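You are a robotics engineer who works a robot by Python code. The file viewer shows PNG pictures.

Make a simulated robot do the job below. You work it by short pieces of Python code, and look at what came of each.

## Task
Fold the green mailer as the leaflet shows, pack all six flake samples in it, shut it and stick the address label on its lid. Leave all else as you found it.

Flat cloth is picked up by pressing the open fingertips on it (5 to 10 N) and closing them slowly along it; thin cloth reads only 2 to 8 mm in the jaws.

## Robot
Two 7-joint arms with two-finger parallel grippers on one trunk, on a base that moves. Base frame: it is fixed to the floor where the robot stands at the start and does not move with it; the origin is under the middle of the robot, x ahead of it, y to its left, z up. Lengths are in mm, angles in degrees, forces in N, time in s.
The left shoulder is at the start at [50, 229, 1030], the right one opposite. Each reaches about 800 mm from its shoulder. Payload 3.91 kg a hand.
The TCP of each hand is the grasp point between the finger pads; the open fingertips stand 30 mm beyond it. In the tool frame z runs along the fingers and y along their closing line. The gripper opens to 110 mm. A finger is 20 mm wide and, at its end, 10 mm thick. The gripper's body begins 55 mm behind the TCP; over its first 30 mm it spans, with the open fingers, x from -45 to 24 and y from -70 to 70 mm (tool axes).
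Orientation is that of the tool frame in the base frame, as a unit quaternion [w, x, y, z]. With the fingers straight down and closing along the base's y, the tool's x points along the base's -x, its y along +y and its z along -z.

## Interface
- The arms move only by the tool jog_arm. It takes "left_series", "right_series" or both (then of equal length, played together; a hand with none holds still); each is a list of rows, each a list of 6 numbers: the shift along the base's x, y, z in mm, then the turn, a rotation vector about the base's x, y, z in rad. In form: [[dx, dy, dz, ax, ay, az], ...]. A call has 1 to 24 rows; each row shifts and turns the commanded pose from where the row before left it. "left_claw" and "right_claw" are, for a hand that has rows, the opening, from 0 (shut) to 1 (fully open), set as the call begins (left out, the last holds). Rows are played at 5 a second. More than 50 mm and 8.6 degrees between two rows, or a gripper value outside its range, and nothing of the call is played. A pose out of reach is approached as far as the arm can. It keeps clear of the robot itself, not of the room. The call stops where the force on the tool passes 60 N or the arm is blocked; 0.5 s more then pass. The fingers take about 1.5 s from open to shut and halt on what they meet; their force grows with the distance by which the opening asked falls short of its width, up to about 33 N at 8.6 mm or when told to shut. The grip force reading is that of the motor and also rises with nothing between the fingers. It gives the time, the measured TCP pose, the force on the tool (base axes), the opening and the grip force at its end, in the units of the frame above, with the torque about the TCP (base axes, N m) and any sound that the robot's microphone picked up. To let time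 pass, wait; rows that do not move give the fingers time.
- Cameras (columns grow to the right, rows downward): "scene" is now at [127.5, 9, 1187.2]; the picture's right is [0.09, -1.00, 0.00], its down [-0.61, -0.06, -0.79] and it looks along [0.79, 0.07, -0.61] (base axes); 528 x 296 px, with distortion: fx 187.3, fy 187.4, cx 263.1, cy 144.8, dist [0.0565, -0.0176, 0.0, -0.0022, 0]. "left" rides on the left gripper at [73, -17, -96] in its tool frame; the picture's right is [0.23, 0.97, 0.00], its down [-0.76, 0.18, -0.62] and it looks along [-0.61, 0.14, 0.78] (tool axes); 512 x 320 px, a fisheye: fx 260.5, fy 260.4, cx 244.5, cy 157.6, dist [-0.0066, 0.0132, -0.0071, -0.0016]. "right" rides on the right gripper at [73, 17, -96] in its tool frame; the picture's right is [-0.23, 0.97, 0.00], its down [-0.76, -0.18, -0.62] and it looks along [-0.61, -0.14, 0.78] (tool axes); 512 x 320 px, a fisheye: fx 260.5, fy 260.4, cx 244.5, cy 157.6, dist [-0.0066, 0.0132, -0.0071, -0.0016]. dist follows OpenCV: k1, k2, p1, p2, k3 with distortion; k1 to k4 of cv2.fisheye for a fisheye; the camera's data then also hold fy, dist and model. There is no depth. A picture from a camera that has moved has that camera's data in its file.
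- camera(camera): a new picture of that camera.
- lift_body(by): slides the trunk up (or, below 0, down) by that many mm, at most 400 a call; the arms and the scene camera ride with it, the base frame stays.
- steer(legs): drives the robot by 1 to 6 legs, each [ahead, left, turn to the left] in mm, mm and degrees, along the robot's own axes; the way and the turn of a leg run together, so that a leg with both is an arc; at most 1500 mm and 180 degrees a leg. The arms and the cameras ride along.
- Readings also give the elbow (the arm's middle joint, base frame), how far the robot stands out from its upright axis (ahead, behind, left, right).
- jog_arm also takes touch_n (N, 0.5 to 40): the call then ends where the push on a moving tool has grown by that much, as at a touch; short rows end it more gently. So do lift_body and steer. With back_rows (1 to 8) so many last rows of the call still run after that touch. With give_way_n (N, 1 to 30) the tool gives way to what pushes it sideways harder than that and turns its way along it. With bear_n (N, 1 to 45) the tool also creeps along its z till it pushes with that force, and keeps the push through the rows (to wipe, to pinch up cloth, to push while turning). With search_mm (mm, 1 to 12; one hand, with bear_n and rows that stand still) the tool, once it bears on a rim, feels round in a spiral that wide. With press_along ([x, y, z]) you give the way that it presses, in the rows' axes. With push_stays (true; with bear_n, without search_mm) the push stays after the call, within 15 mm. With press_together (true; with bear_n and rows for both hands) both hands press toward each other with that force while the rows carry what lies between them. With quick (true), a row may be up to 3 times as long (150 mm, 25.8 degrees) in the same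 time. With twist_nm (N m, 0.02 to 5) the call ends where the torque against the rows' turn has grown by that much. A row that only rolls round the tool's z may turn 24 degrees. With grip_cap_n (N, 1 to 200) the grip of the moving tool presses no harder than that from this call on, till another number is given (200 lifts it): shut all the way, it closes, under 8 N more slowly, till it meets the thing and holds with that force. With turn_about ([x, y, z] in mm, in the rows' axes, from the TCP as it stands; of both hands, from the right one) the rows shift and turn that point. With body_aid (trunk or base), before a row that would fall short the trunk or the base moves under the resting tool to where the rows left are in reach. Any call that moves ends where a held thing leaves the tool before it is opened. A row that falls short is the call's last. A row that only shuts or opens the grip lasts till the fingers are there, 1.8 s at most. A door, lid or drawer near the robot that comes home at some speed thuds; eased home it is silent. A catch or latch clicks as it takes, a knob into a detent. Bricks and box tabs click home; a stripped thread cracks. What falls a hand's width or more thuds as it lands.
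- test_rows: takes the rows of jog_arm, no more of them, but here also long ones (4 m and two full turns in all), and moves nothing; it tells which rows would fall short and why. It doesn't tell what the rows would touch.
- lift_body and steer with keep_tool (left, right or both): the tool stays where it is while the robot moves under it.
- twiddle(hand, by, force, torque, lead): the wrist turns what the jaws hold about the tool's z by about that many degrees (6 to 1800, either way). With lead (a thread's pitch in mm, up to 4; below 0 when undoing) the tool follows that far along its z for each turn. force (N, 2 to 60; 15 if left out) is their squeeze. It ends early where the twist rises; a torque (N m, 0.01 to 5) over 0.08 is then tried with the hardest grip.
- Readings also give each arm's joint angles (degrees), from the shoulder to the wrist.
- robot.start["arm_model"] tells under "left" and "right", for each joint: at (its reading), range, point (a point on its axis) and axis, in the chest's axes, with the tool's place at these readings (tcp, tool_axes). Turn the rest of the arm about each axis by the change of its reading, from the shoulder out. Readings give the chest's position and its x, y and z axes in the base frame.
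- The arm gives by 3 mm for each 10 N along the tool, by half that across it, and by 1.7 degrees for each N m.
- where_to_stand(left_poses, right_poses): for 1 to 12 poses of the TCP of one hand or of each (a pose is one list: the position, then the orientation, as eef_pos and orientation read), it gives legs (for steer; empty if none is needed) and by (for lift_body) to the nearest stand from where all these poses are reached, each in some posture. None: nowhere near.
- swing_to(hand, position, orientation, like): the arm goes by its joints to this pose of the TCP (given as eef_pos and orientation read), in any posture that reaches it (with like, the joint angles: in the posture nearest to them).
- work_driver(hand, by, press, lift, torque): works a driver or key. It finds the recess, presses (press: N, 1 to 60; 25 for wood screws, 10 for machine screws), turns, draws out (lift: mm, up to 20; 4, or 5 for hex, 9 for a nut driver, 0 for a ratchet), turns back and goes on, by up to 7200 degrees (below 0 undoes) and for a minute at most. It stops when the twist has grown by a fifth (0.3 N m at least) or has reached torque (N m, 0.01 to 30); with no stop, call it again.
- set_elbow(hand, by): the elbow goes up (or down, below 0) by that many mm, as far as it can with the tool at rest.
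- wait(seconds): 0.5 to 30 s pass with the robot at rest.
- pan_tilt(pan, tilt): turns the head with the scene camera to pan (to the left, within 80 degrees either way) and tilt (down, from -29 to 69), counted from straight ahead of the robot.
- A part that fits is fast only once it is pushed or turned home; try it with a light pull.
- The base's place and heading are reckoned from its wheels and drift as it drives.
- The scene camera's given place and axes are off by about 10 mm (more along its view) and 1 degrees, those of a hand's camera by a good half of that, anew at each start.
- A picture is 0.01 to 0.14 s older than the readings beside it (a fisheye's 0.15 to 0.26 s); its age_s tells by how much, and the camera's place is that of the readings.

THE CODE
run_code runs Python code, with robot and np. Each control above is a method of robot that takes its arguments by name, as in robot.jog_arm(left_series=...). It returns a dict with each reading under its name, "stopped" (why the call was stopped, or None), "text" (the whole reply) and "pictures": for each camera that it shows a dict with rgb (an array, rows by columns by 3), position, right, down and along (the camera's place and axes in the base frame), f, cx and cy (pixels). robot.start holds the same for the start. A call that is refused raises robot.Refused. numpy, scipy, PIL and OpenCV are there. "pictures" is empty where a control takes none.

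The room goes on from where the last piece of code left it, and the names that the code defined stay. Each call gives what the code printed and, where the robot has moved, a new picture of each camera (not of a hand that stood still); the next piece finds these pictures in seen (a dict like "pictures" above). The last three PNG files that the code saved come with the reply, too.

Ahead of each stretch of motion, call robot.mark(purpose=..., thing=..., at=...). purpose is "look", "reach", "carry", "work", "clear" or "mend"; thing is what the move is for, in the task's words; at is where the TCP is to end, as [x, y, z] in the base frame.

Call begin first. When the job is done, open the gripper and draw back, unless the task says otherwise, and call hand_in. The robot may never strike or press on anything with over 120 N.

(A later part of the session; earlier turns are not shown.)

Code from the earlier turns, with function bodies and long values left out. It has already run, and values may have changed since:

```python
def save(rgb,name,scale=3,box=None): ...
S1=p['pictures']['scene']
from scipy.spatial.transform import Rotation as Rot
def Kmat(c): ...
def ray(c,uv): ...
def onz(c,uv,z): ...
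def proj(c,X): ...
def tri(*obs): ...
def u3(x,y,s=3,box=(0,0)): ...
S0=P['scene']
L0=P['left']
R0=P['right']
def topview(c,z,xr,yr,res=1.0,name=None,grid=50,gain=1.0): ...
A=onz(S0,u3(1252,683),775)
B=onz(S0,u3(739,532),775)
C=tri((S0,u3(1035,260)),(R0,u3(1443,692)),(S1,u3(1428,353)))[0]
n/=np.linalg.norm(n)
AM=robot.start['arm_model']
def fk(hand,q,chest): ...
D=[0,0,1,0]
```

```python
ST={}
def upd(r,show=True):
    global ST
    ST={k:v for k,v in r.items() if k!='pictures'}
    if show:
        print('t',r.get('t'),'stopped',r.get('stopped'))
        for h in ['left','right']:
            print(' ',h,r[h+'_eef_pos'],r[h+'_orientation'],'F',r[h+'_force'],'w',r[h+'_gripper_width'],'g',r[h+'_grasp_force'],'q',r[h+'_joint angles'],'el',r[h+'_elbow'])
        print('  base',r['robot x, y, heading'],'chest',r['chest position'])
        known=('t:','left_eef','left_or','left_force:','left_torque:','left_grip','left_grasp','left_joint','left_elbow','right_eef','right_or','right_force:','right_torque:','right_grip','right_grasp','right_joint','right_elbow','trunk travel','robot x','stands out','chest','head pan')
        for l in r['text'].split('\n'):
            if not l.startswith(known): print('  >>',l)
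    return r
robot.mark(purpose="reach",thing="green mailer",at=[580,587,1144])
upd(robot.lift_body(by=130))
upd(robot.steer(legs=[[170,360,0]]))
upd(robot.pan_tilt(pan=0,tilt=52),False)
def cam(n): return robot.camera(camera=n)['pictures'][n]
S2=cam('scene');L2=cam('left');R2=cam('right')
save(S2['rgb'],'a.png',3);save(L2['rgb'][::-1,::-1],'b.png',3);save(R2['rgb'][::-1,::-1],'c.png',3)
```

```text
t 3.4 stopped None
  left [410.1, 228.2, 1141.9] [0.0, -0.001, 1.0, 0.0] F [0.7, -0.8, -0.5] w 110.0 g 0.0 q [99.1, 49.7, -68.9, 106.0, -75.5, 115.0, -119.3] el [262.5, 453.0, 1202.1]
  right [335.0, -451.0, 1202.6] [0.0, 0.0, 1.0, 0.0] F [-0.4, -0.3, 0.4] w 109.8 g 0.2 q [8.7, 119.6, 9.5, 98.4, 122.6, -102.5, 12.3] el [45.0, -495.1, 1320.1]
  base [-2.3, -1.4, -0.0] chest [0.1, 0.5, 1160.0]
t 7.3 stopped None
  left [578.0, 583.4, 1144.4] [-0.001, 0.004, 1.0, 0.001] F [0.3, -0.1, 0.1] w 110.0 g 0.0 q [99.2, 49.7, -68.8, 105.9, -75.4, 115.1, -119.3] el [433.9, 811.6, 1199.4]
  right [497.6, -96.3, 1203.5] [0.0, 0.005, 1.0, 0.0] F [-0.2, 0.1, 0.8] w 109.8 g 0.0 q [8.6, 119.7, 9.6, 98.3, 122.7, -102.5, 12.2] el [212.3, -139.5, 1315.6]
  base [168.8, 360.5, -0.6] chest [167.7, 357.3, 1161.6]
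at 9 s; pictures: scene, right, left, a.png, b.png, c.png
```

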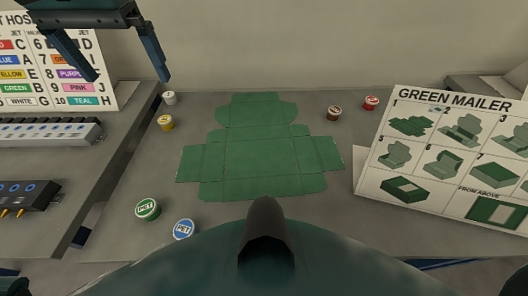

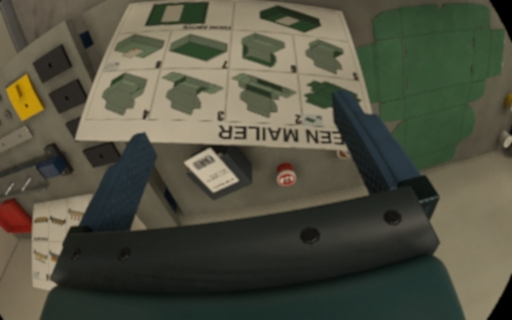

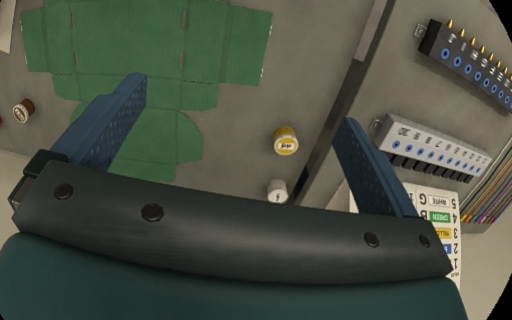

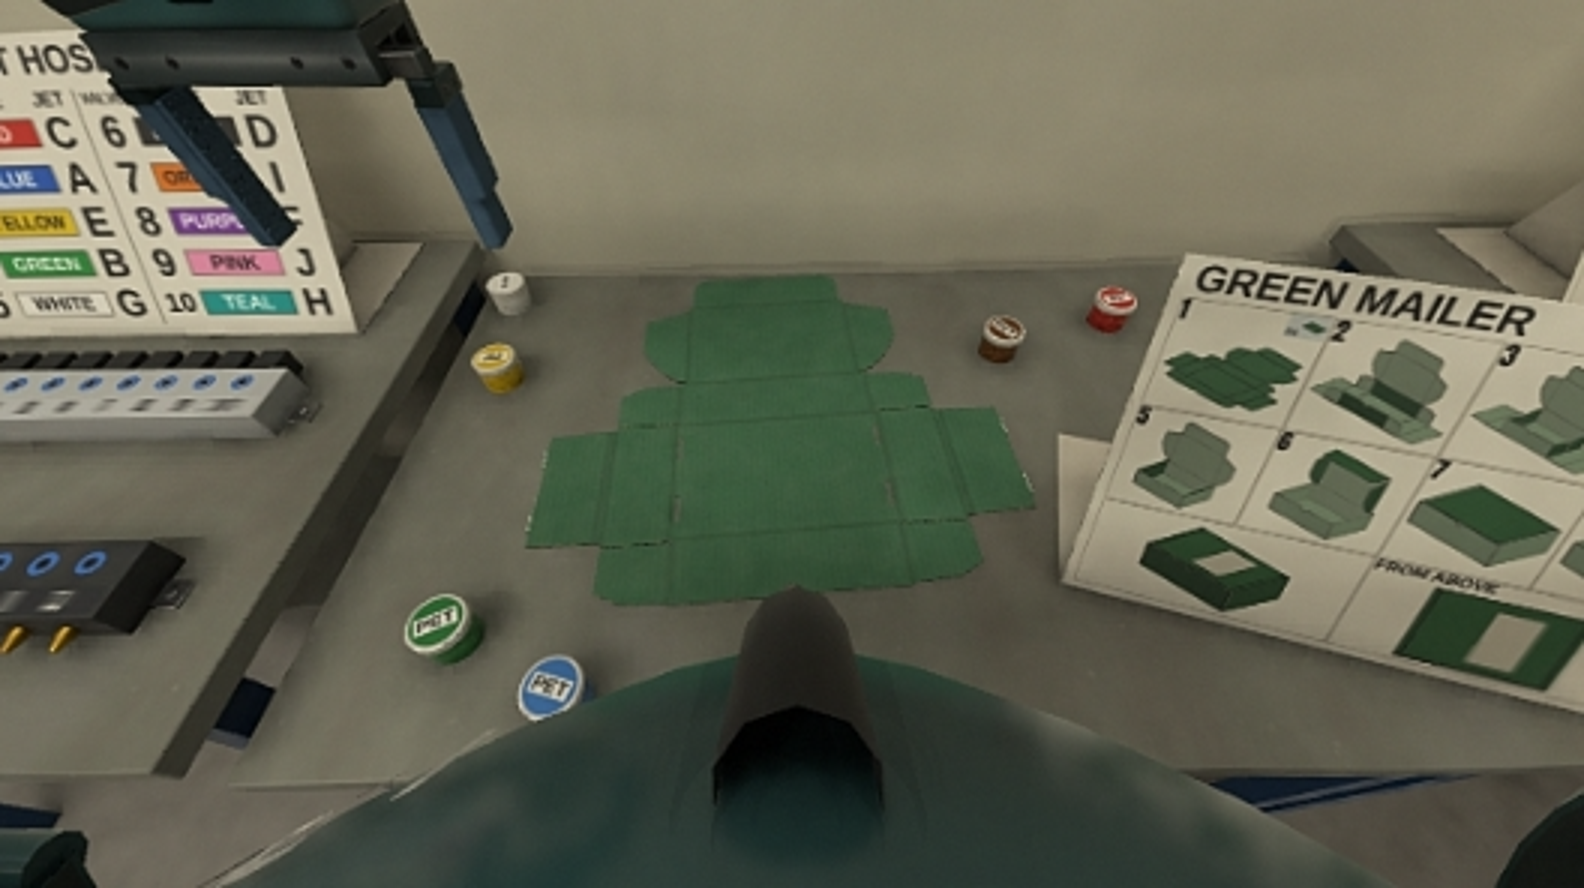

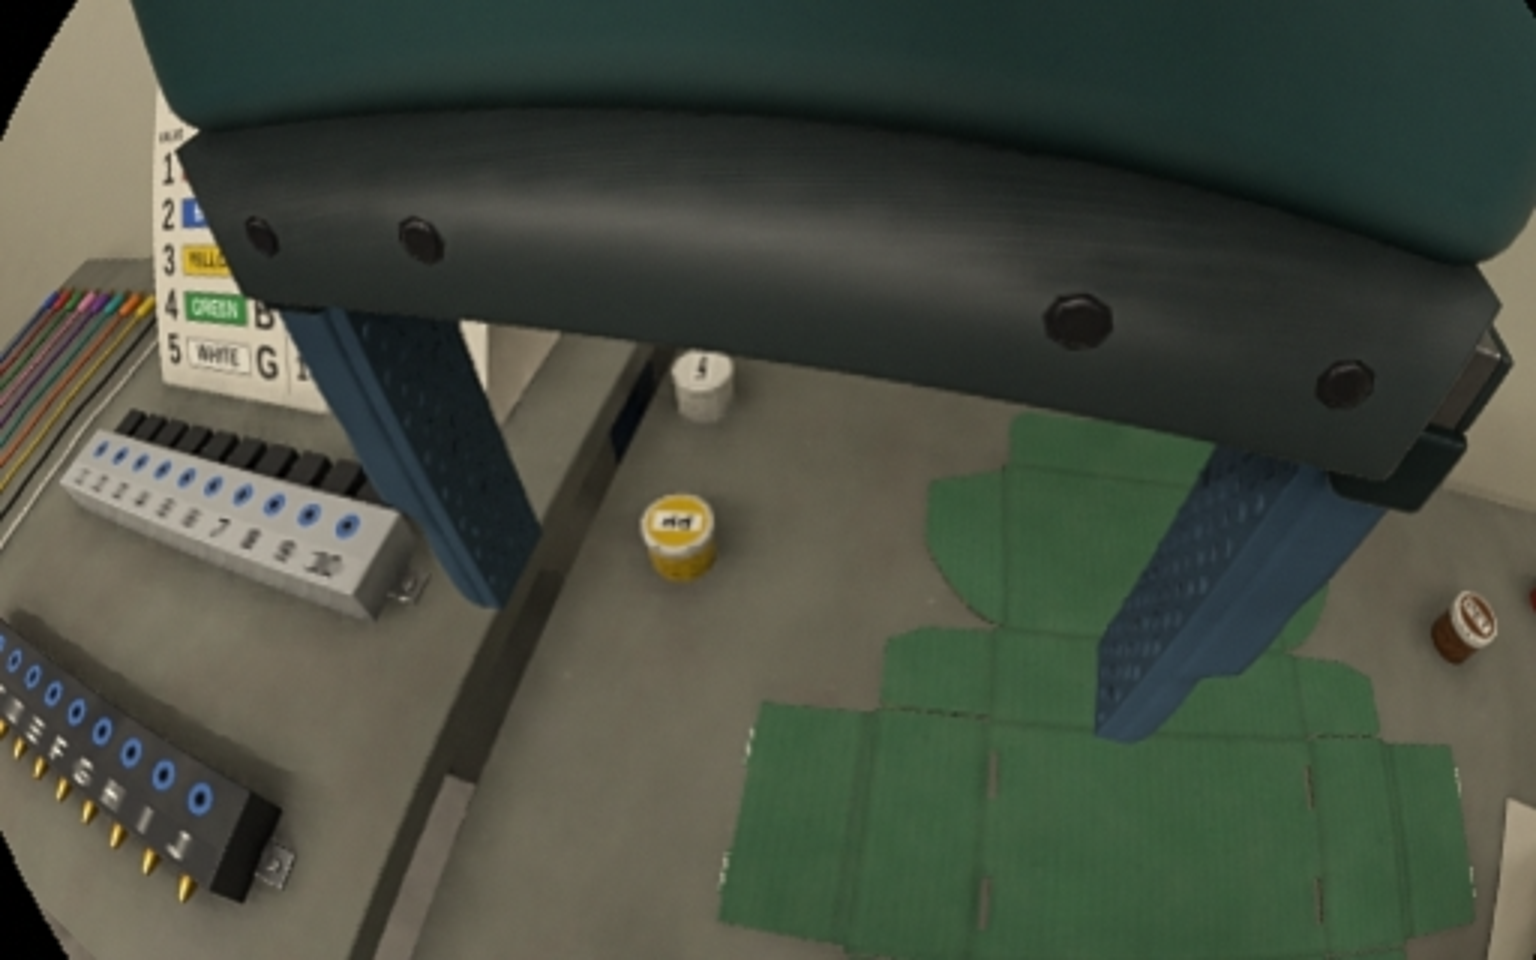

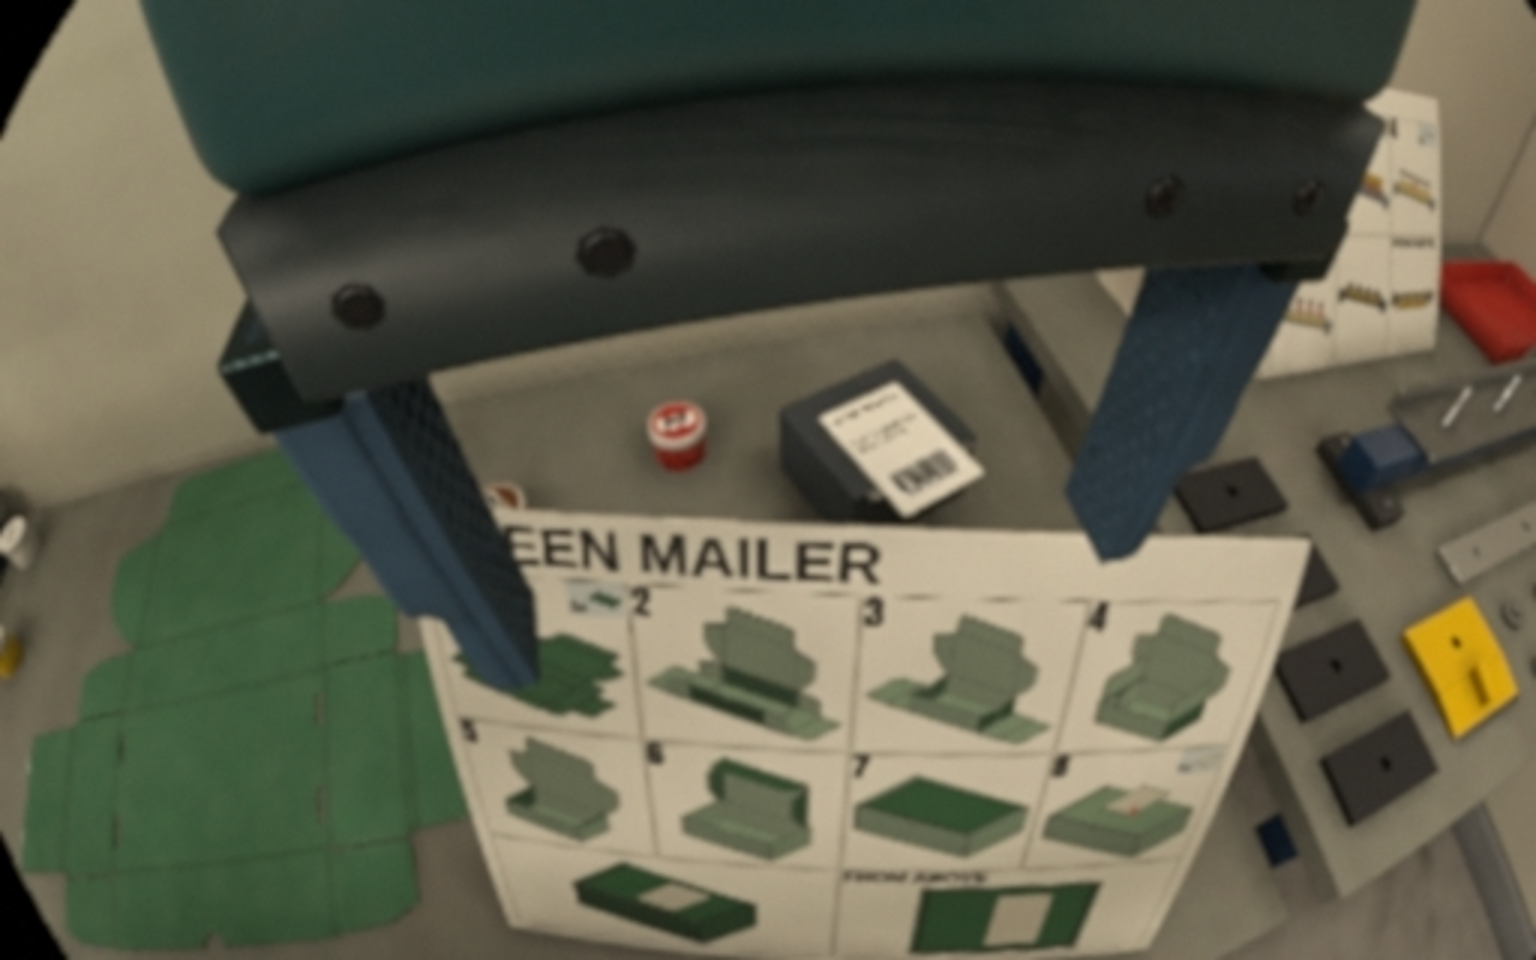

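```python
def f3(x,y,s=3,W=512,H=320): return (W-1-((x+.5)/s-.5),H-1-((y+.5)/s-.5))
print('yellow',tri((S2,u3(494,357)),(L2,f3(678,522))))
print('white',tri((S2,u3(506,283)),(L2,f3(702,368))))
print('brown',tri((S2,u3(1004,327)),(L2,f3(1473,614))))
print('red',tri((S2,u3(1115,297)),(R2,f3(676,420))))
print('green',tri((S2,u3(437,623)),(L0,u3(1387,456)),(S0,u3(130,506))))
print('blue',tri((S2,u3(551,686)),(L0,u3(1332,334)),(S0,u3(190,560))))
print('slots',tri((S2,u3(676,510)),(L2,f3(985,903)),(R2,f3(116,830))),tri((S2,u3(889,493)),(L2,f3(1319,900)),(R2,f3(321,805))))
print('slots',tri((S2,u3(679,441)),(L2,f3(994,774)),(R2,f3(121,742))),tri((S2,u3(878,432)),(L2,f3(1311,786)),(R2,f3(319,710))))
topview(S2,772,(440,1020),(40,780),0.5,'a.png',gain=1.5)
topview(L2,772,(440,1020),(40,780),0.5,'b.png',gain=1.5)
topview(R2,772,(440,1020),(40,780),0.5,'c.png',gain=1.5)
```

```text
yellow (array([801.2, 721.8, 792.2]), [0.7, 0.7])
white (array([965.8, 758. , 781.8]), [2.8, 2.8])
brown (array([824.1,  83.7, 817.6]), [0.1, 0.1])
red (array([897. , -82.5, 808.6]), [4.2, 4.2])
green (array([461.5, 656.9, 806.9]), [0.8, 5.4, 5.7])
blue (array([408.5, 549.2, 803.3]), [0.2, 5.2, 5.4])
slots (array([592.6, 474.9, 777.2]), [5.4, 4.9, 10.1]) (array([608.3, 245.7, 778.8]), [3.9, 4.3, 7.2])
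slots (array([676.6, 480.2, 780.6]), [1.6, 7.7, 8.8]) (array([689.3, 249.9, 780.3]), [2.3, 4.4, 6.2])
at 9 s; pictures: a.png, b.png, c.png
```

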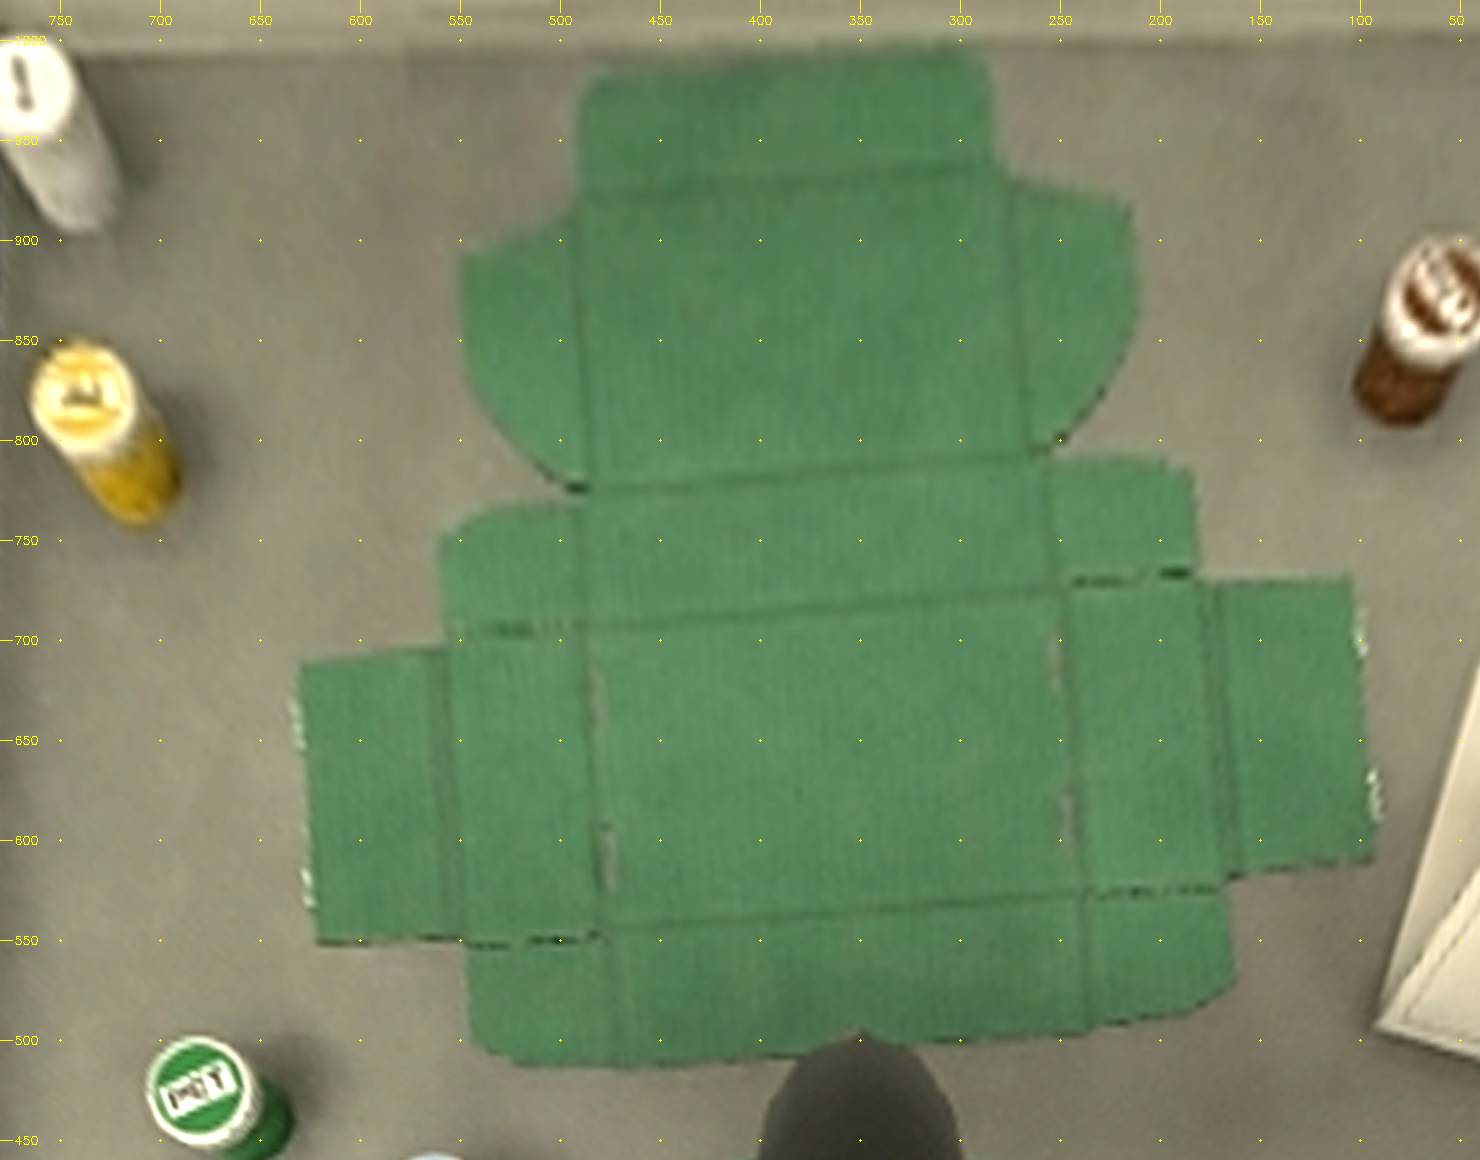

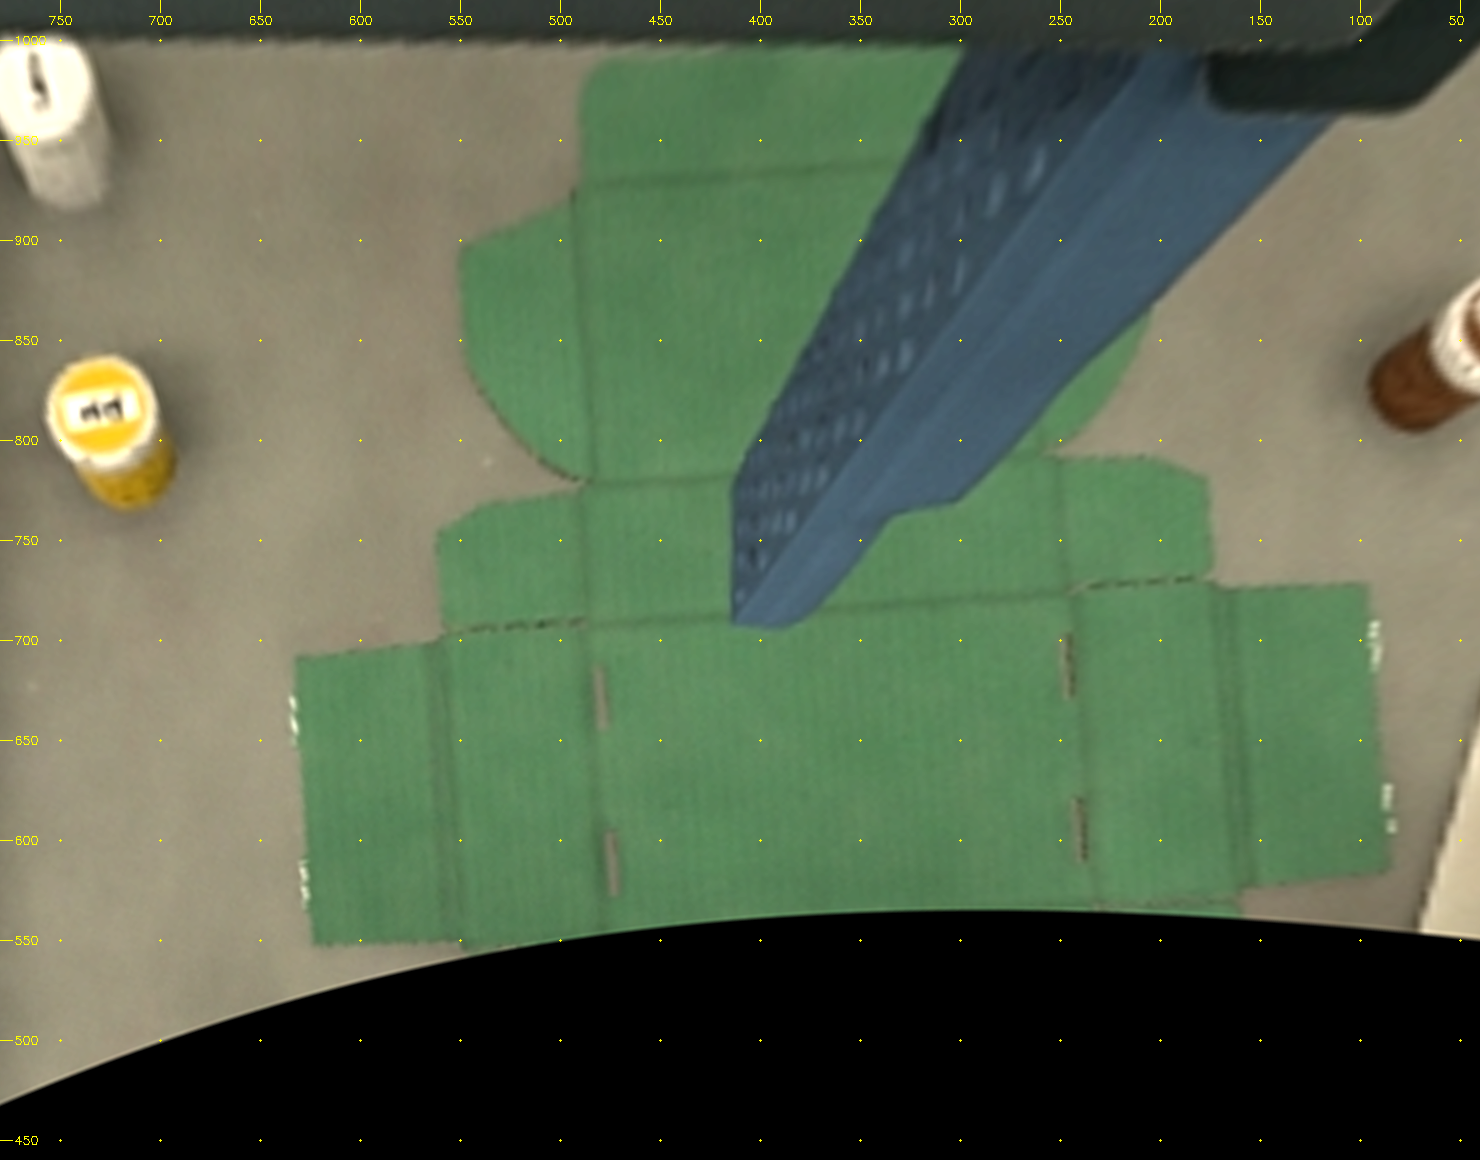

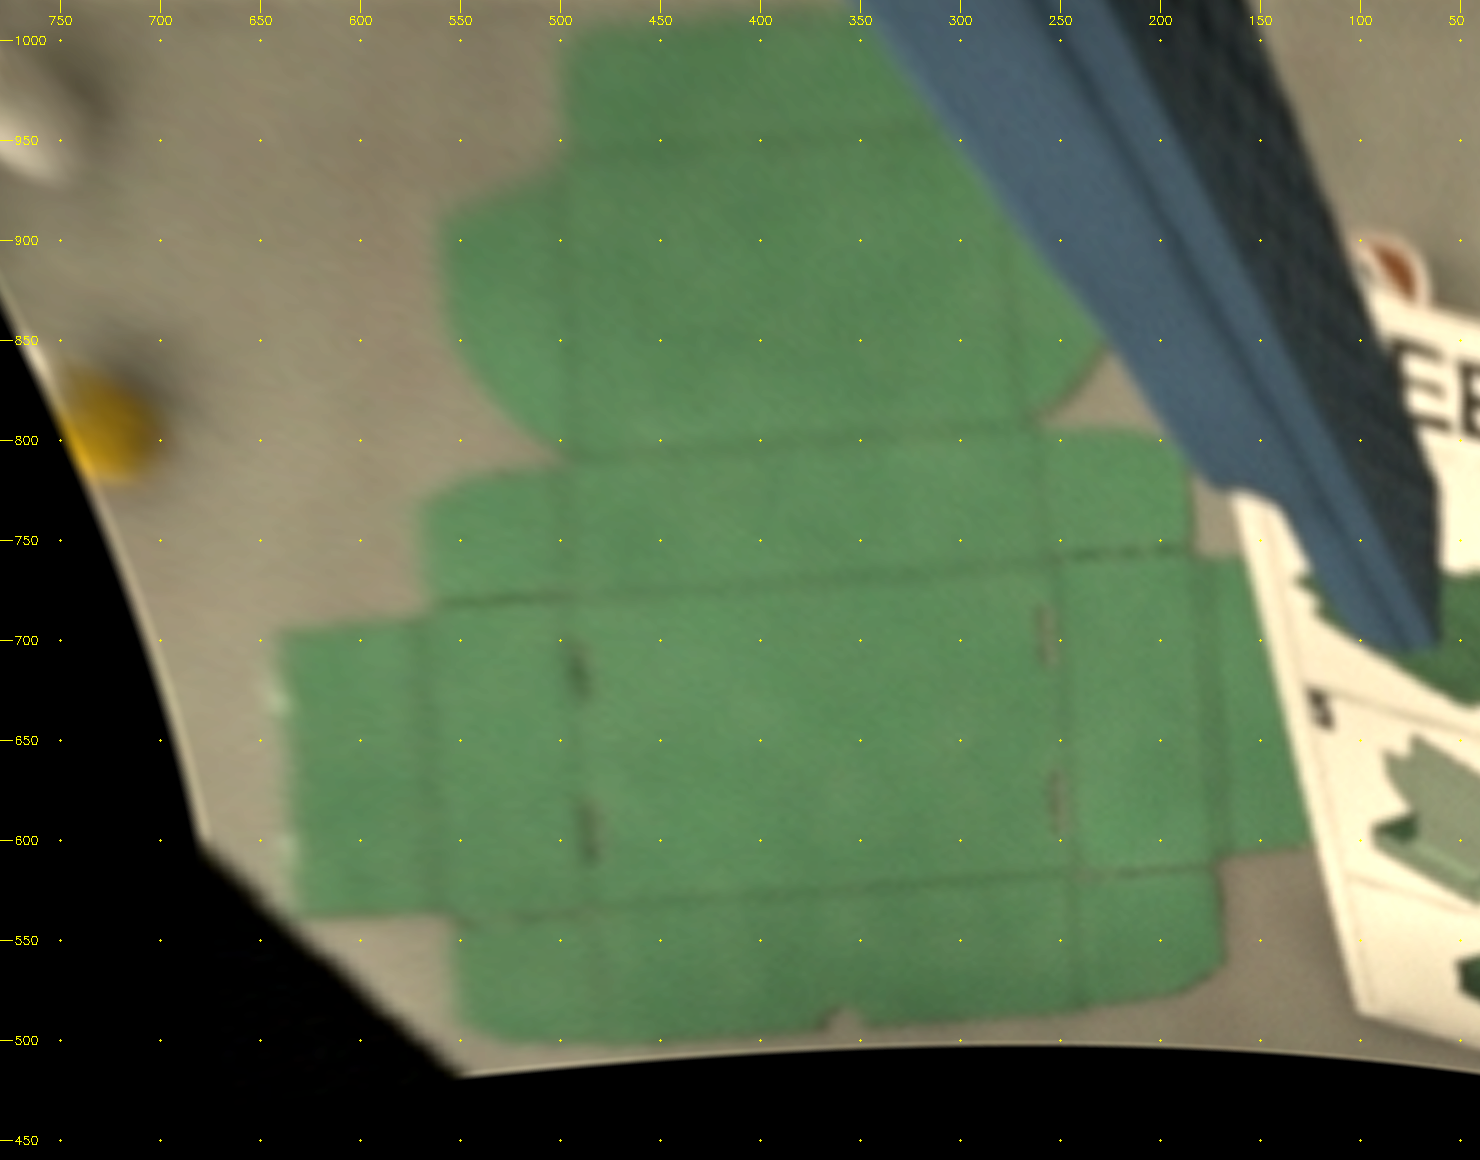

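```python
from scipy.spatial.transform import Slerp
from scipy.interpolate import PchipInterpolator
def q2R(q): return Rot.from_quat([q[1],q[2],q[3],q[0]])
def R2q(R): x=R.as_quat(); return [float(x[3]),float(x[0]),float(x[1]),float(x[2])]
def Rx(a): return Rot.from_euler('x',a,degrees=True)
def Ry(a): return Rot.from_euler('y',a,degrees=True)
def Rz(a): return Rot.from_euler('z',a,degrees=True)
DOWN=q2R([0,0,1,0])
def pose(h): return np.array(ST[h+'_eef_pos'],float),q2R(ST[h+'_orientation'])
def tip(h): p,R=pose(h); return p+R.apply([0,0,30])
def TP(t,R): return (np.array(t,float)-R.apply([0,0,30]),R)   # pose from fingertip point
def dense(start,wps,smooth=True,n=400):
    Ps=np.array([start[0]]+[w[0] for w in wps],float); Rs=Rot.concatenate([start[1]]+[w[1] for w in wps])
    d=[max(np.linalg.norm(Ps[i+1]-Ps[i])/50,np.degrees((Rs[i+1]*Rs[i].inv()).magnitude())/8.6,1e-3) for i in range(len(wps))]
    s=np.r_[0,np.cumsum(d)]; ss=np.linspace(0,s[-1],n)
    PP=PchipInterpolator(s,Ps)(ss) if (smooth and len(wps)>1) else np.stack([np.interp(ss,s,Ps[:,k]) for k in range(3)],1)
    return PP,Slerp(s,Rs)(np.clip(ss,0,s[-1]))
def mkrows(start,wps,n=None,step=40,ang=7.5,smooth=True,ease=True):
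    PP,RR=dense(start,wps,smooth)
    c=np.maximum(np.linalg.norm(np.diff(PP,axis=0),axis=1)/step,np.degrees((RR[1:]*RR[:-1].inv()).magnitude())/ang)+1e-9
    s=np.r_[0,np.cumsum(c)]
    need=int(np.ceil(s[-1]+(1.0 if ease and s[-1]>1.5 else 0)))
    if n=='count': return max(need,1)
    n=max(need,1) if n is None else n
    w=np.ones(n)
    if ease and n>=3: w[0]=w[-1]=0.5
    t=np.r_[0,np.cumsum(w)]/w.sum()*s[-1]
    idx=np.interp(t,s,np.arange(len(s)))
    Pk=np.stack([np.interp(idx,np.arange(len(s)),PP[:,k]) for k in range(3)],1); Rk=Slerp(np.arange(len(s)),RR)(idx)
    return [[float(x) for x in np.r_[Pk[i+1]-Pk[i],(Rk[i+1]*Rk[i].inv()).as_rotvec()]] for i in range(n)]
def plan(left=None,right=None,n=None,start={},**k):
    W={h:w for h,w in (('left',left),('right',right)) if w}
    if n is None: n=max(mkrows(start.get(h) or pose(h),w,'count',**k) for h,w in W.items())
    return {h+'_series':mkrows(start.get(h) or pose(h),w,n,**k) for h,w in W.items()}
def test(pl):
    n=len(next(iter(pl.values())))
    if n>24:
        g=int(np.ceil(n/24)); p2={}
        for k,v in pl.items():
            out=[]
            for i in range(0,n,g):
                a=np.array(v[i:i+g]);R=Rot.identity()
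                for row in a: R=Rot.from_rotvec(row[3:])*R
                out.append([float(x) for x in np.r_[a[:,:3].sum(0),R.as_rotvec()]])
            p2[k]=out
        pl=p2
    t=robot.test_rows(**pl); print(n,'rows:',t['text']); return t
def run(pl,show=True,**k):
    n=len(next(iter(pl.values())))
    m=int(np.ceil(n/24)); sz=int(np.ceil(n/m))
    for i in range(0,n,sz):
        r=robot.jog_arm(**{a:b[i:i+sz] for a,b in pl.items()},**k)
        upd(r,show and (i+sz>=n or bool(r['stopped'])))
        if r['stopped']: break
    return r
def chestRT(): return np.array(ST['chest axes'],float).T,np.array(ST['chest position'],float)
def fkw(h,q):
    C,c=chestRT(); pts,tcp,T,ax=fk(h,q,np.zeros(3)); return pts@C.T+c,C@tcp+c,C@T,ax@C.T
def simik(h,rows,q=None,start=None):
    q=np.array(q if q is not None else ST[h+'_joint angles'],float); p,R=start or pose(h); rg=np.array(AM[h]['range']); out=[]
    for row in rows:
        p=p+np.array(row[:3]);R=Rot.from_rotvec(row[3:])*R
        for it in range(25):
            pts,tcp,T,ax=fkw(h,q)
            e=np.r_[(p-tcp)/300,(R*Rot.from_matrix(T).inv()).as_rotvec()]
            if np.linalg.norm(e)<1e-3: break
            J=np.vstack([np.cross(ax,tcp-pts).T/300,ax.T])
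            w=np.clip(np.minimum(q-rg[:,0],rg[:,1]-q)/25,0.05,1)
            dq=(w[:,None]*J.T)@np.linalg.solve((J*w)@J.T+1e-4*np.eye(6),e)
            q=np.clip(q+np.degrees(np.clip(dq,-.2,.2)),rg[:,0],rg[:,1])
        out.append((q.copy(),np.linalg.norm(e)))
    return out
# leaflet as a cloud of points
LA,LB,LC,LD=np.array([390,-316,772.]),np.array([503,92,772.]),np.array([640,54,1042.]),np.array([533,-352,1042.])
aa,bb=np.meshgrid(np.linspace(0,1,40),np.linspace(0,1,30))
LEAF=((LA*(1-aa[...,None])+LB*aa[...,None])*(1-bb[...,None])+(LD*(1-aa[...,None])+LC*aa[...,None])*bb[...,None]).reshape(-1,3)
def segd(Pts,a,b):
    t=np.clip((Pts-a)@(b-a)/((b-a)@(b-a)),0,1); return np.linalg.norm(Pts-a-t[:,None]*(b-a),axis=1).min()
def handd(Pts,p,T,w=110):
    Q=(Pts-p)@T; out=[]
    for lo,hi in [((-10,-w/2-16,-55),(10,w/2+16,30)),((-45,-70,-125),(30,70,-55)),((30,-45,-135),(100,45,-75)),((-50,-50,-245),(50,50,-125))]:
        out.append(np.linalg.norm(np.maximum(np.maximum(np.array(lo)-Q,Q-np.array(hi)),0),axis=1).min())
    return min(out)
def leafclear(h,q):
    pts,tcp,T,ax=fkw(h,q)
    return round(min(segd(LEAF,pts[1],pts[3])-65,segd(LEAF,pts[3],pts[5])-55)),round(handd(LEAF,tcp,T))
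def check(pl):
    for k,v in pl.items():
        h=k.split('_')[0]; o=simik(h,v)
        print(h,'q_end',o[-1][0].round(0),'maxerr',round(max(x[1] for x in o),3),'elbow',fkw(h,o[-1][0])[0][3].round(0),'leaflet clear (arm,hand)',np.min([leafclear(h,x[0]) for x in o],0))
    return test(pl)
ZT=772.
BOX=dict(c=np.array([640.,361.]),yaw=-4.0)
def B(u,v,w=0): return np.r_[BOX['c'],ZT]+Rz(BOX['yaw']).apply([u,v,w])
def BR(R): return Rz(BOX['yaw'])*R
print(B(-76,118),B(76,-118))
RH=BR(Rx(10)*Rz(90)*DOWN); print(RH.as_matrix().round(2))
RL=BR(DOWN)
pl=plan(left=[TP(B(-160,110,160),RL),TP(B(-168,80,50),RL)],right=[TP([540,170,1130],Rz(45)*DOWN),TP(B(10,-70,160),RH),TP(B(15,-45,50),RH)])
check(pl)
```

```text
[572.41639608 484.01404994 772.        ] [707.58360392 237.98595006 772.        ]
[[-0.07 -1.    0.01]
 [-0.98  0.07  0.17]
 [-0.17  0.   -0.98]]
left q_end [  50.   35.  -74.  126. -121.  101. -100.] maxerr 0.001 elbow [428. 746. 996.] leaflet clear (arm,hand) [358 294]
right q_end [-66. 147.  50.  93. 109. -43. -23.] maxerr 0.632 elbow [ 465.  -30. 1259.] leaflet clear (arm,hand) [81 32]
18 rows: right hand would fall short: row 13, 14, 15, 16, 17, 18 (row 13: joint 1, 2 at its end (1 is at the shoulder); short by 30.0 mm and 4.0 degrees; another posture of the arm reaches the last pose; with body_aid the robot looks for a place from which the rows are in reach)
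at 9 s; pictures: scene
```

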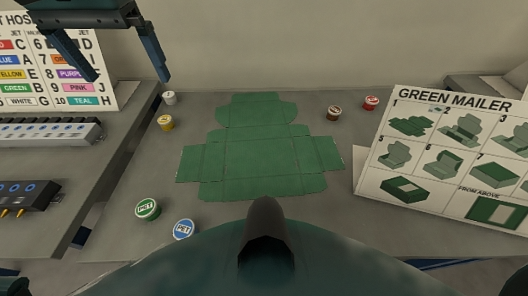

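```python
from scipy.optimize import least_squares
def ik(h,p,R,q0,elz=None,wq=0.002):
    rg=np.array(AM[h]['range']); q0=np.clip(np.array(q0,float),rg[:,0]+1,rg[:,1]-1)
    def f(q):
        pts,tcp,T,ax=fkw(h,q)
        e=np.r_[(p-tcp),300*(R*Rot.from_matrix(T).inv()).as_rotvec(),wq*(q-q0)]
        return np.r_[e,0.1*(pts[3][2]-elz)] if elz is not None else e
    s=least_squares(f,q0,bounds=(rg[:,0],rg[:,1]))
    return s.x,float(np.linalg.norm(s.fun[:6]))
for nm,R in [('def',BR(DOWN)),('camright',RH),('camleft',BR(Rz(-90)*DOWN))]:
  for elz in [1000,1060,1120,1180]:
    p,_=TP(B(15,-45,0),R)
    q,e=ik('right',p,R,[60,45,-70,100,70,-100,0],elz)
    print(nm,elz,q.round(0),round(e,1),fkw('right',q)[0][3].round(0),leafclear('right',q))
q0=np.array(ST['right_joint angles'])
for tp,R in [([590,250,1030],BR(Rz(70)*DOWN)),([600,270,980],BR(Rz(80)*DOWN))]:
  for elz in [1100,1150]:
    p,_=TP(tp,R); q1,e=ik('right',p,R,[60,45,-70,100,70,-100,0],elz)
    print(q1.round(0),e)
    print([ (fkw('right',q0+(q1-q0)*t)[1].round(0).tolist(),leafclear('right',q0+(q1-q0)*t)) for t in np.linspace(0,1,9)])
```

```text
def 1000 [ 57.  14. -72.  76.  57. -91.  61.] 0.0 [ 475.   72. 1000.] (55, 180)
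def 1060 [ 71.  15. -93.  76.  73. -78.  67.] 0.0 [ 502.   63. 1060.] (57, 180)
def 1120 [  84.   12. -113.   76.   89.  -65.   69.] 0.0 [ 520.   77. 1120.] (74, 180)
def 1180 [  96.    4. -134.   76.  110.  -50.   66.] 0.0 [ 526.  117. 1180.] (111, 180)
camright 1000 [ 56.  20. -72.  81.  63. -81. -31.] 0.0 [ 466.   39. 1000.] (41, 122)
camright 1060 [ 70.  22. -93.  81.  77. -68. -26.] 0.0 [ 493.   30. 1060.] (42, 122)
camright 1120 [  84.   19. -113.   81.   92.  -55.  -25.] 0.0 [ 512.   44. 1120.] (56, 122)
camright 1180 [  96.   11. -134.   81.  112.  -40.  -29.] 0.0 [ 523.   83. 1180.] (85, 122)
camleft 1000 [ 57.  14. -72.  76.  57. -91. 151.] 0.0 [ 475.   72. 1000.] (55, 198)
camleft 1060 [ 71.  15. -93.  76.  73. -78. 157.] 0.0 [ 502.   63. 1060.] (57, 198)
camleft 1120 [  84.   12. -113.   76.   89.  -65.  159.] 0.0 [ 519.   77. 1120.] (74, 198)
camleft 1180 [  96.    4. -134.   76.  110.  -50.  156.] 0.0 [ 526.  117. 1180.] (111, 198)
[  80.   28.  -62.  105.   87. -115.    8.] 0.3041964259766429
[([498.0, -97.0, 1205.0], (312, 151)), ([490.0, -117.0, 1157.0], (263, 108)), ([497.0, -111.0, 1107.0], (207, 70)), ([517.0, -79.0, 1065.0], (155, 34)), ([544.0, -28.0, 1036.0], (116, 5)), ([569.0, 37.0, 1025.0], (95, 0)), ([588.0, 109.0, 1028.0], (91, 0)), ([595.0, 182.0, 1042.0], (93, 68)), ([590.0, 250.0, 1060.0], (85, 136))]
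[  86.   31.  -69.  105.   92. -109.    8.] 2.5982298798726273e-05
[([498.0, -97.0, 1205.0], (312, 151)), ([490.0, -117.0, 1158.0], (264, 108)), ([499.0, -109.0, 1108.0], (208, 69)), ([520.0, -76.0, 1067.0], (156, 33)), ([548.0, -22.0, 1040.0], (119, 3)), ([573.0, 44.0, 1030.0], (100, 0)), ([590.0, 116.0, 1034.0], (98, 0)), ([595.0, 187.0, 1046.0], (102, 74)), ([590.0, 250.0, 1060.0], (101, 136))]
[  76.   26.  -66.  103.   81. -110.   -4.] 2.5733705918339173e-05
[([498.0, -97.0, 1205.0], (312, 151)), ([492.0, -121.0, 1151.0], (256, 101)), ([501.0, -115.0, 1094.0], (193, 58)), ([523.0, -83.0, 1043.0], (134, 17)), ([550.0, -28.0, 1007.0], (89, 0)), ([577.0, 41.0, 989.0], (65, 0)), ([596.0, 119.0, 986.0], (61, 0)), ([604.0, 197.0, 995.0], (75, 45)), ([600.0, 270.0, 1010.0], (75, 118))]
[  87.   29.  -79.  103.   89. -100.   -3.] 1.7706388581711573e-05
[([498.0, -97.0, 1205.0], (312, 151)), ([493.0, -120.0, 1151.0], (257, 100)), ([505.0, -111.0, 1095.0], (193, 56)), ([529.0, -74.0, 1046.0], (134, 14)), ([559.0, -15.0, 1014.0], (92, 0)), ([585.0, 58.0, 999.0], (72, 0)), ([601.0, 136.0, 997.0], (73, 0)), ([605.0, 209.0, 1003.0], (90, 52)), ([600.0, 270.0, 1010.0], (100, 118))]
at 9 s; pictures: none, as the robot has not moved
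```

```python
for via,yw in [([510,130,1130],30),([520,170,1120],40),([520,200,1100],45)]:
  pl=plan(right=[TP(via,Rz(yw)*DOWN)])
  check(pl)
  q0=simik('right',pl['right_series'])[-1][0]
  for tp,R in [(B(0,-55,150),RH),(B(-10,-60,200),RH)]:
    p,_=TP(tp,R); q1,e=ik('right',p,R,[80,25,-100,90,90,-70,-20],1140)
    print('  ',q1.round(0),round(e,1),[ (fkw('right',q0+(q1-q0)*t)[1].round(0).tolist(),leafclear('right',q0+(q1-q0)*t)) for t in np.linspace(0,1,7)])
```

```text
right q_end [-16. 137.  38. 118. 136. -81.  16.] maxerr 0.0 elbow [ 293.  -75. 1384.] leaflet clear (arm,hand) [288 124]
7 rows: every row is in reach
   [ 86.  28. -88.  95.  89. -81. -19.] 0.0 [([510.0, 130.0, 1160.0], (288, 124)), ([528.0, 21.0, 1159.0], (269, 95)), ([541.0, -31.0, 1103.0], (197, 31)), ([573.0, -0.0, 1030.0], (103, 0)), ([611.0, 97.0, 980.0], (40, 0)), ([630.0, 214.0, 960.0], (38, 2)), ([636.0, 301.0, 952.0], (86, 127))]
   [ 85.  28. -78.  98.  90. -90. -17.] 0.0 [([510.0, 130.0, 1160.0], (288, 124)), ([523.0, 24.0, 1164.0], (276, 102)), ([532.0, -27.0, 1116.0], (214, 46)), ([562.0, -1.0, 1052.0], (130, 0)), ([601.0, 88.0, 1011.0], (73, 0)), ([623.0, 201.0, 1000.0], (67, 14)), ([625.0, 297.0, 1002.0], (93, 130))]
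right q_end [-23. 142.  45. 116. 136. -78.  12.] maxerr 0.0 elbow [ 325.  -54. 1389.] leaflet clear (arm,hand) [284 118]
8 rows: every row is in reach
   [ 86.  28. -88.  95.  89. -81. -19.] 0.0 [([520.0, 170.0, 1150.0], (287, 123)), ([544.0, 38.0, 1165.0], (273, 97)), ([549.0, -36.0, 1114.0], (209, 34)), ([575.0, -17.0, 1034.0], (109, 0)), ([613.0, 83.0, 979.0], (39, 0)), ([633.0, 208.0, 958.0], (33, 0)), ([636.0, 301.0, 952.0], (86, 127))]
   [ 85.  28. -78.  98.  90. -90. -17.] 0.0 [([520.0, 170.0, 1150.0], (287, 123)), ([539.0, 42.0, 1170.0], (280, 104)), ([541.0, -31.0, 1127.0], (225, 50)), ([564.0, -16.0, 1057.0], (136, 0)), ([603.0, 74.0, 1010.0], (72, 0)), ([625.0, 196.0, 998.0], (64, 8)), ([625.0, 297.0, 1002.0], (93, 130))]
right q_end [-29. 145.  50. 118. 134. -75.  13.] maxerr 0.0 elbow [ 351.  -40. 1385.] leaflet clear (arm,hand) [275 110]
9 rows: every row is in reach
   [ 86.  28. -88.  95.  89. -81. -19.] 0.0 [([520.0, 200.0, 1130.0], (281, 131)), ([555.0, 55.0, 1158.0], (267, 91)), ([555.0, -34.0, 1116.0], (212, 36)), ([576.0, -24.0, 1035.0], (113, 0)), ([614.0, 76.0, 977.0], (37, 0)), ([633.0, 206.0, 956.0], (31, 0)), ([636.0, 301.0, 952.0], (86, 127))]
   [ 85.  28. -78.  98.  90. -90. -17.] 0.0 [([520.0, 200.0, 1130.0], (281, 131)), ([550.0, 60.0, 1163.0], (273, 98)), ([547.0, -28.0, 1128.0], (228, 52)), ([566.0, -22.0, 1058.0], (140, 0)), ([603.0, 67.0, 1008.0], (71, 0)), ([626.0, 193.0, 996.0], (62, 6)), ([625.0, 297.0, 1002.0], (93, 130))]
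at 9 s; pictures: scene
```

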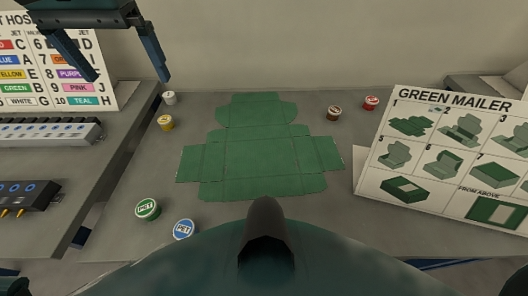

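```python
q0=np.array(ST['right_joint angles']);res=[]
for x in [500,560,620]:
 for y in [220,290]:
  for z in [1030,1080,1130]:
   for tilt in [0,20,35]:
    R=Ry(-tilt)*Rz(70)*DOWN
    p,_=TP([x,y,z],R); q1,e=ik('right',p,R,[90,35,-70,105,90,-100,0],1190)
    if e>8: continue
    cl=np.min([leafclear('right',q0+(q1-q0)*t) for t in np.linspace(0,1,13)],0)
    res.append((int(cl[1]),int(cl[0]),x,y,z,tilt,q1.round(0).tolist(),round(e,1)))
for r_ in sorted(res,reverse=True)[:25]: print(r_)
```

```text
(71, 143, 500, 220, 1130, 35, [100.0, 38.0, -57.0, 142.0, 91.0, -115.0, 28.0], 0.4)
(68, 141, 500, 220, 1130, 20, [99.0, 38.0, -57.0, 131.0, 101.0, -115.0, 23.0], 0.3)
(62, 140, 500, 220, 1130, 0, [100.0, 37.0, -63.0, 117.0, 114.0, -115.0, 17.0], 0.3)
(57, 135, 500, 220, 1080, 20, [94.0, 41.0, -63.0, 137.0, 94.0, -110.0, 24.0], 0.0)
(52, 132, 500, 220, 1080, 0, [95.0, 40.0, -66.0, 122.0, 108.0, -110.0, 16.0], 0.0)
(51, 122, 500, 290, 1130, 35, [104.0, 22.0, -65.0, 135.0, 88.0, -115.0, 37.0], 0.7)
(49, 116, 500, 290, 1130, 20, [101.0, 23.0, -61.0, 125.0, 98.0, -115.0, 31.0], 0.5)
(46, 112, 500, 290, 1130, 0, [99.0, 23.0, -63.0, 111.0, 111.0, -115.0, 24.0], 0.3)
(42, 142, 500, 220, 1030, 20, [96.0, 44.0, -76.0, 141.0, 87.0, -100.0, 25.0], 0.0)
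(42, 104, 500, 290, 1080, 35, [97.0, 22.0, -70.0, 140.0, 79.0, -115.0, 40.0], 0.2)
(41, 104, 500, 290, 1080, 20, [94.0, 24.0, -65.0, 130.0, 90.0, -113.0, 33.0], 0.0)
(39, 139, 500, 220, 1030, 0, [96.0, 43.0, -77.0, 126.0, 103.0, -101.0, 15.0], 0.0)
(38, 106, 500, 290, 1080, 0, [94.0, 25.0, -67.0, 116.0, 105.0, -111.0, 24.0], 0.0)
(34, 130, 560, 220, 1130, 35, [94.0, 38.0, -58.0, 133.0, 79.0, -114.0, 15.0], 0.0)
(32, 130, 560, 220, 1130, 20, [95.0, 37.0, -59.0, 121.0, 91.0, -115.0, 11.0], 0.1)
(30, 102, 500, 290, 1030, 35, [95.0, 23.0, -81.0, 143.0, 70.0, -109.0, 44.0], 0.0)
(29, 108, 500, 290, 1030, 20, [95.0, 27.0, -77.0, 134.0, 84.0, -104.0, 34.0], 0.0)
(26, 135, 560, 220, 1130, 0, [100.0, 35.0, -67.0, 105.0, 107.0, -115.0, 5.0], 0.4)
(26, 111, 500, 290, 1030, 0, [95.0, 28.0, -77.0, 120.0, 101.0, -101.0, 23.0], 0.0)
(22, 140, 560, 220, 1080, 35, [95.0, 43.0, -71.0, 138.0, 74.0, -104.0, 19.0], 0.0)
(21, 135, 560, 220, 1080, 20, [95.0, 41.0, -68.0, 126.0, 88.0, -106.0, 13.0], 0.0)
(17, 110, 560, 290, 1130, 35, [97.0, 24.0, -64.0, 127.0, 77.0, -115.0, 23.0], 0.3)
(16, 127, 560, 220, 1080, 0, [95.0, 37.0, -69.0, 110.0, 102.0, -111.0, 6.0], 0.0)
(15, 109, 560, 290, 1130, 20, [97.0, 23.0, -62.0, 115.0, 89.0, -115.0, 19.0], 0.2)
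(12, 111, 560, 290, 1130, 0, [100.0, 22.0, -66.0, 100.0, 105.0, -115.0, 12.0], 0.4)
at 9 s; pictures: none, as the robot has not moved
```

```python
R=Ry(-12)*Rz(65)*DOWN; p,_=TP([490,200,1095],R)
q1,e=ik('right',p,R,[95,40,-65,125,100,-110,20],1195); print(q1.round(0),e,np.min([leafclear('right',q0+(q1-q0)*t) for t in np.linspace(0,1,13)],0))
robot.mark(purpose="reach",thing="green mailer (floor, to hold it down)",at=TP(B(15,-45,0),RH)[0].round().tolist())
upd(robot.swing_to(hand='right',position=p.tolist(),orientation=R2q(R),like=q1.tolist()))
S3=cam('scene');R3=cam('right')
pl=plan(left=[TP(B(-150,130,190),RL),TP(B(-168,85,70),RL)],right=[TP(B(-10,-75,190),RH),TP(B(15,-45,70),RH)])
check(pl)
```

```text
[  96.   44.  -61.  133.  104. -111.   24.] 1.4376721571231081e-05 [146  70]
t 12.1 stopped None
  left [577.9, 583.4, 1144.8] [0.0, 0.004, 1.0, 0.001] F [-1.1, -0.2, 0.2] w 110.0 g 0.1 q [99.4, 49.5, -68.7, 105.7, -75.3, 115.3, -119.3] el [432.9, 811.0, 1200.8]
  right [482.3, 200.5, 1124.1] [0.087, -0.536, 0.838, -0.057] F [0.7, 0.2, -0.2] w 109.8 g 0.0 q [100.7, 45.7, -65.3, 132.2, 105.8, -108.0, 23.2] el [439.2, -82.2, 1209.5]
  base [168.8, 360.7, -0.7] chest [167.6, 357.9, 1158.2]
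left q_end [  51.   35.  -71.  128. -118.  104. -100.] maxerr 0.0 elbow [431. 748. 998.] leaflet clear (arm,hand) [367 302]
right q_end [ 69.  23. -79.  87.  75. -83. -25.] maxerr 0.0 elbow [ 489.   22. 1056.] leaflet clear (arm,hand) [ 51 109]
10 rows: every row is in reach
at 12 s; pictures: scene, right
```

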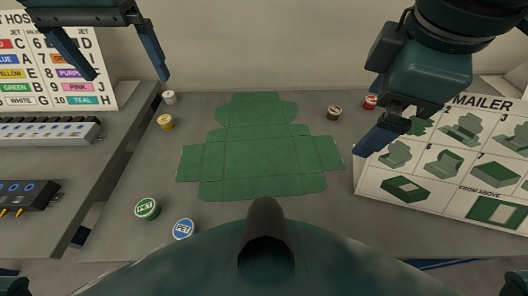

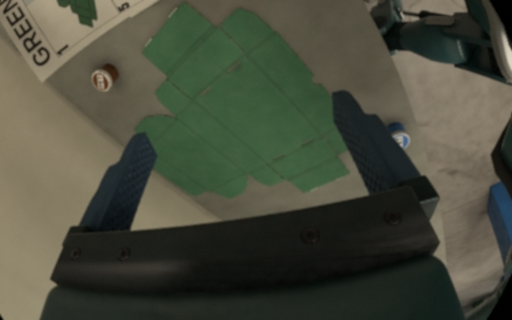

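```python
robot.mark(purpose="reach",thing="green mailer (right hand: floor; left hand: front wall's edge)",at=TP(B(-168,85,0),RL)[0].round().tolist())
pl=plan(left=[TP(B(-150,120,110),RL)],right=[TP(B(-5,-70,130),RH)])
run(pl,left_claw=0.0,right_claw=0.5)
print(leafclear('right',ST['right_joint angles']))
S4=cam('scene');L4=cam('left');R4=cam('right')
save(S4['rgb'],'a.png',3);save(L4['rgb'][::-1,::-1],'b.png',3);save(R4['rgb'][::-1,::-1],'c.png',3)
```

```text
t 14.3 stopped None
  left [501.2, 489.6, 908.9] [0.0, 0.036, 0.999, 0.001] F [-0.3, -0.3, 0.2] w 0.1 g 23.3 q [83.9, 43.9, -96.1, 127.9, -99.7, 84.6, -99.0] el [454.9, 783.0, 1128.9]
  right [632.3, 288.3, 932.0] [0.064, -0.678, 0.73, 0.061] F [0.4, 0.2, -0.2] w 55.0 g 0.1 q [78.3, 29.6, -82.2, 96.5, 83.7, -83.7, -20.4] el [485.3, -9.5, 1103.6]
  base [168.8, 360.7, -0.6] chest [168.8, 358.6, 1158.9]
  >> left joints allow a turn about the tool's z of: [70.0, -270.0]
  >> right joints allow a turn about the tool's z of: [190.0, -150.0]
(68, 112)
at 14 s; pictures: scene, right, left, a.png, b.png, c.png
```

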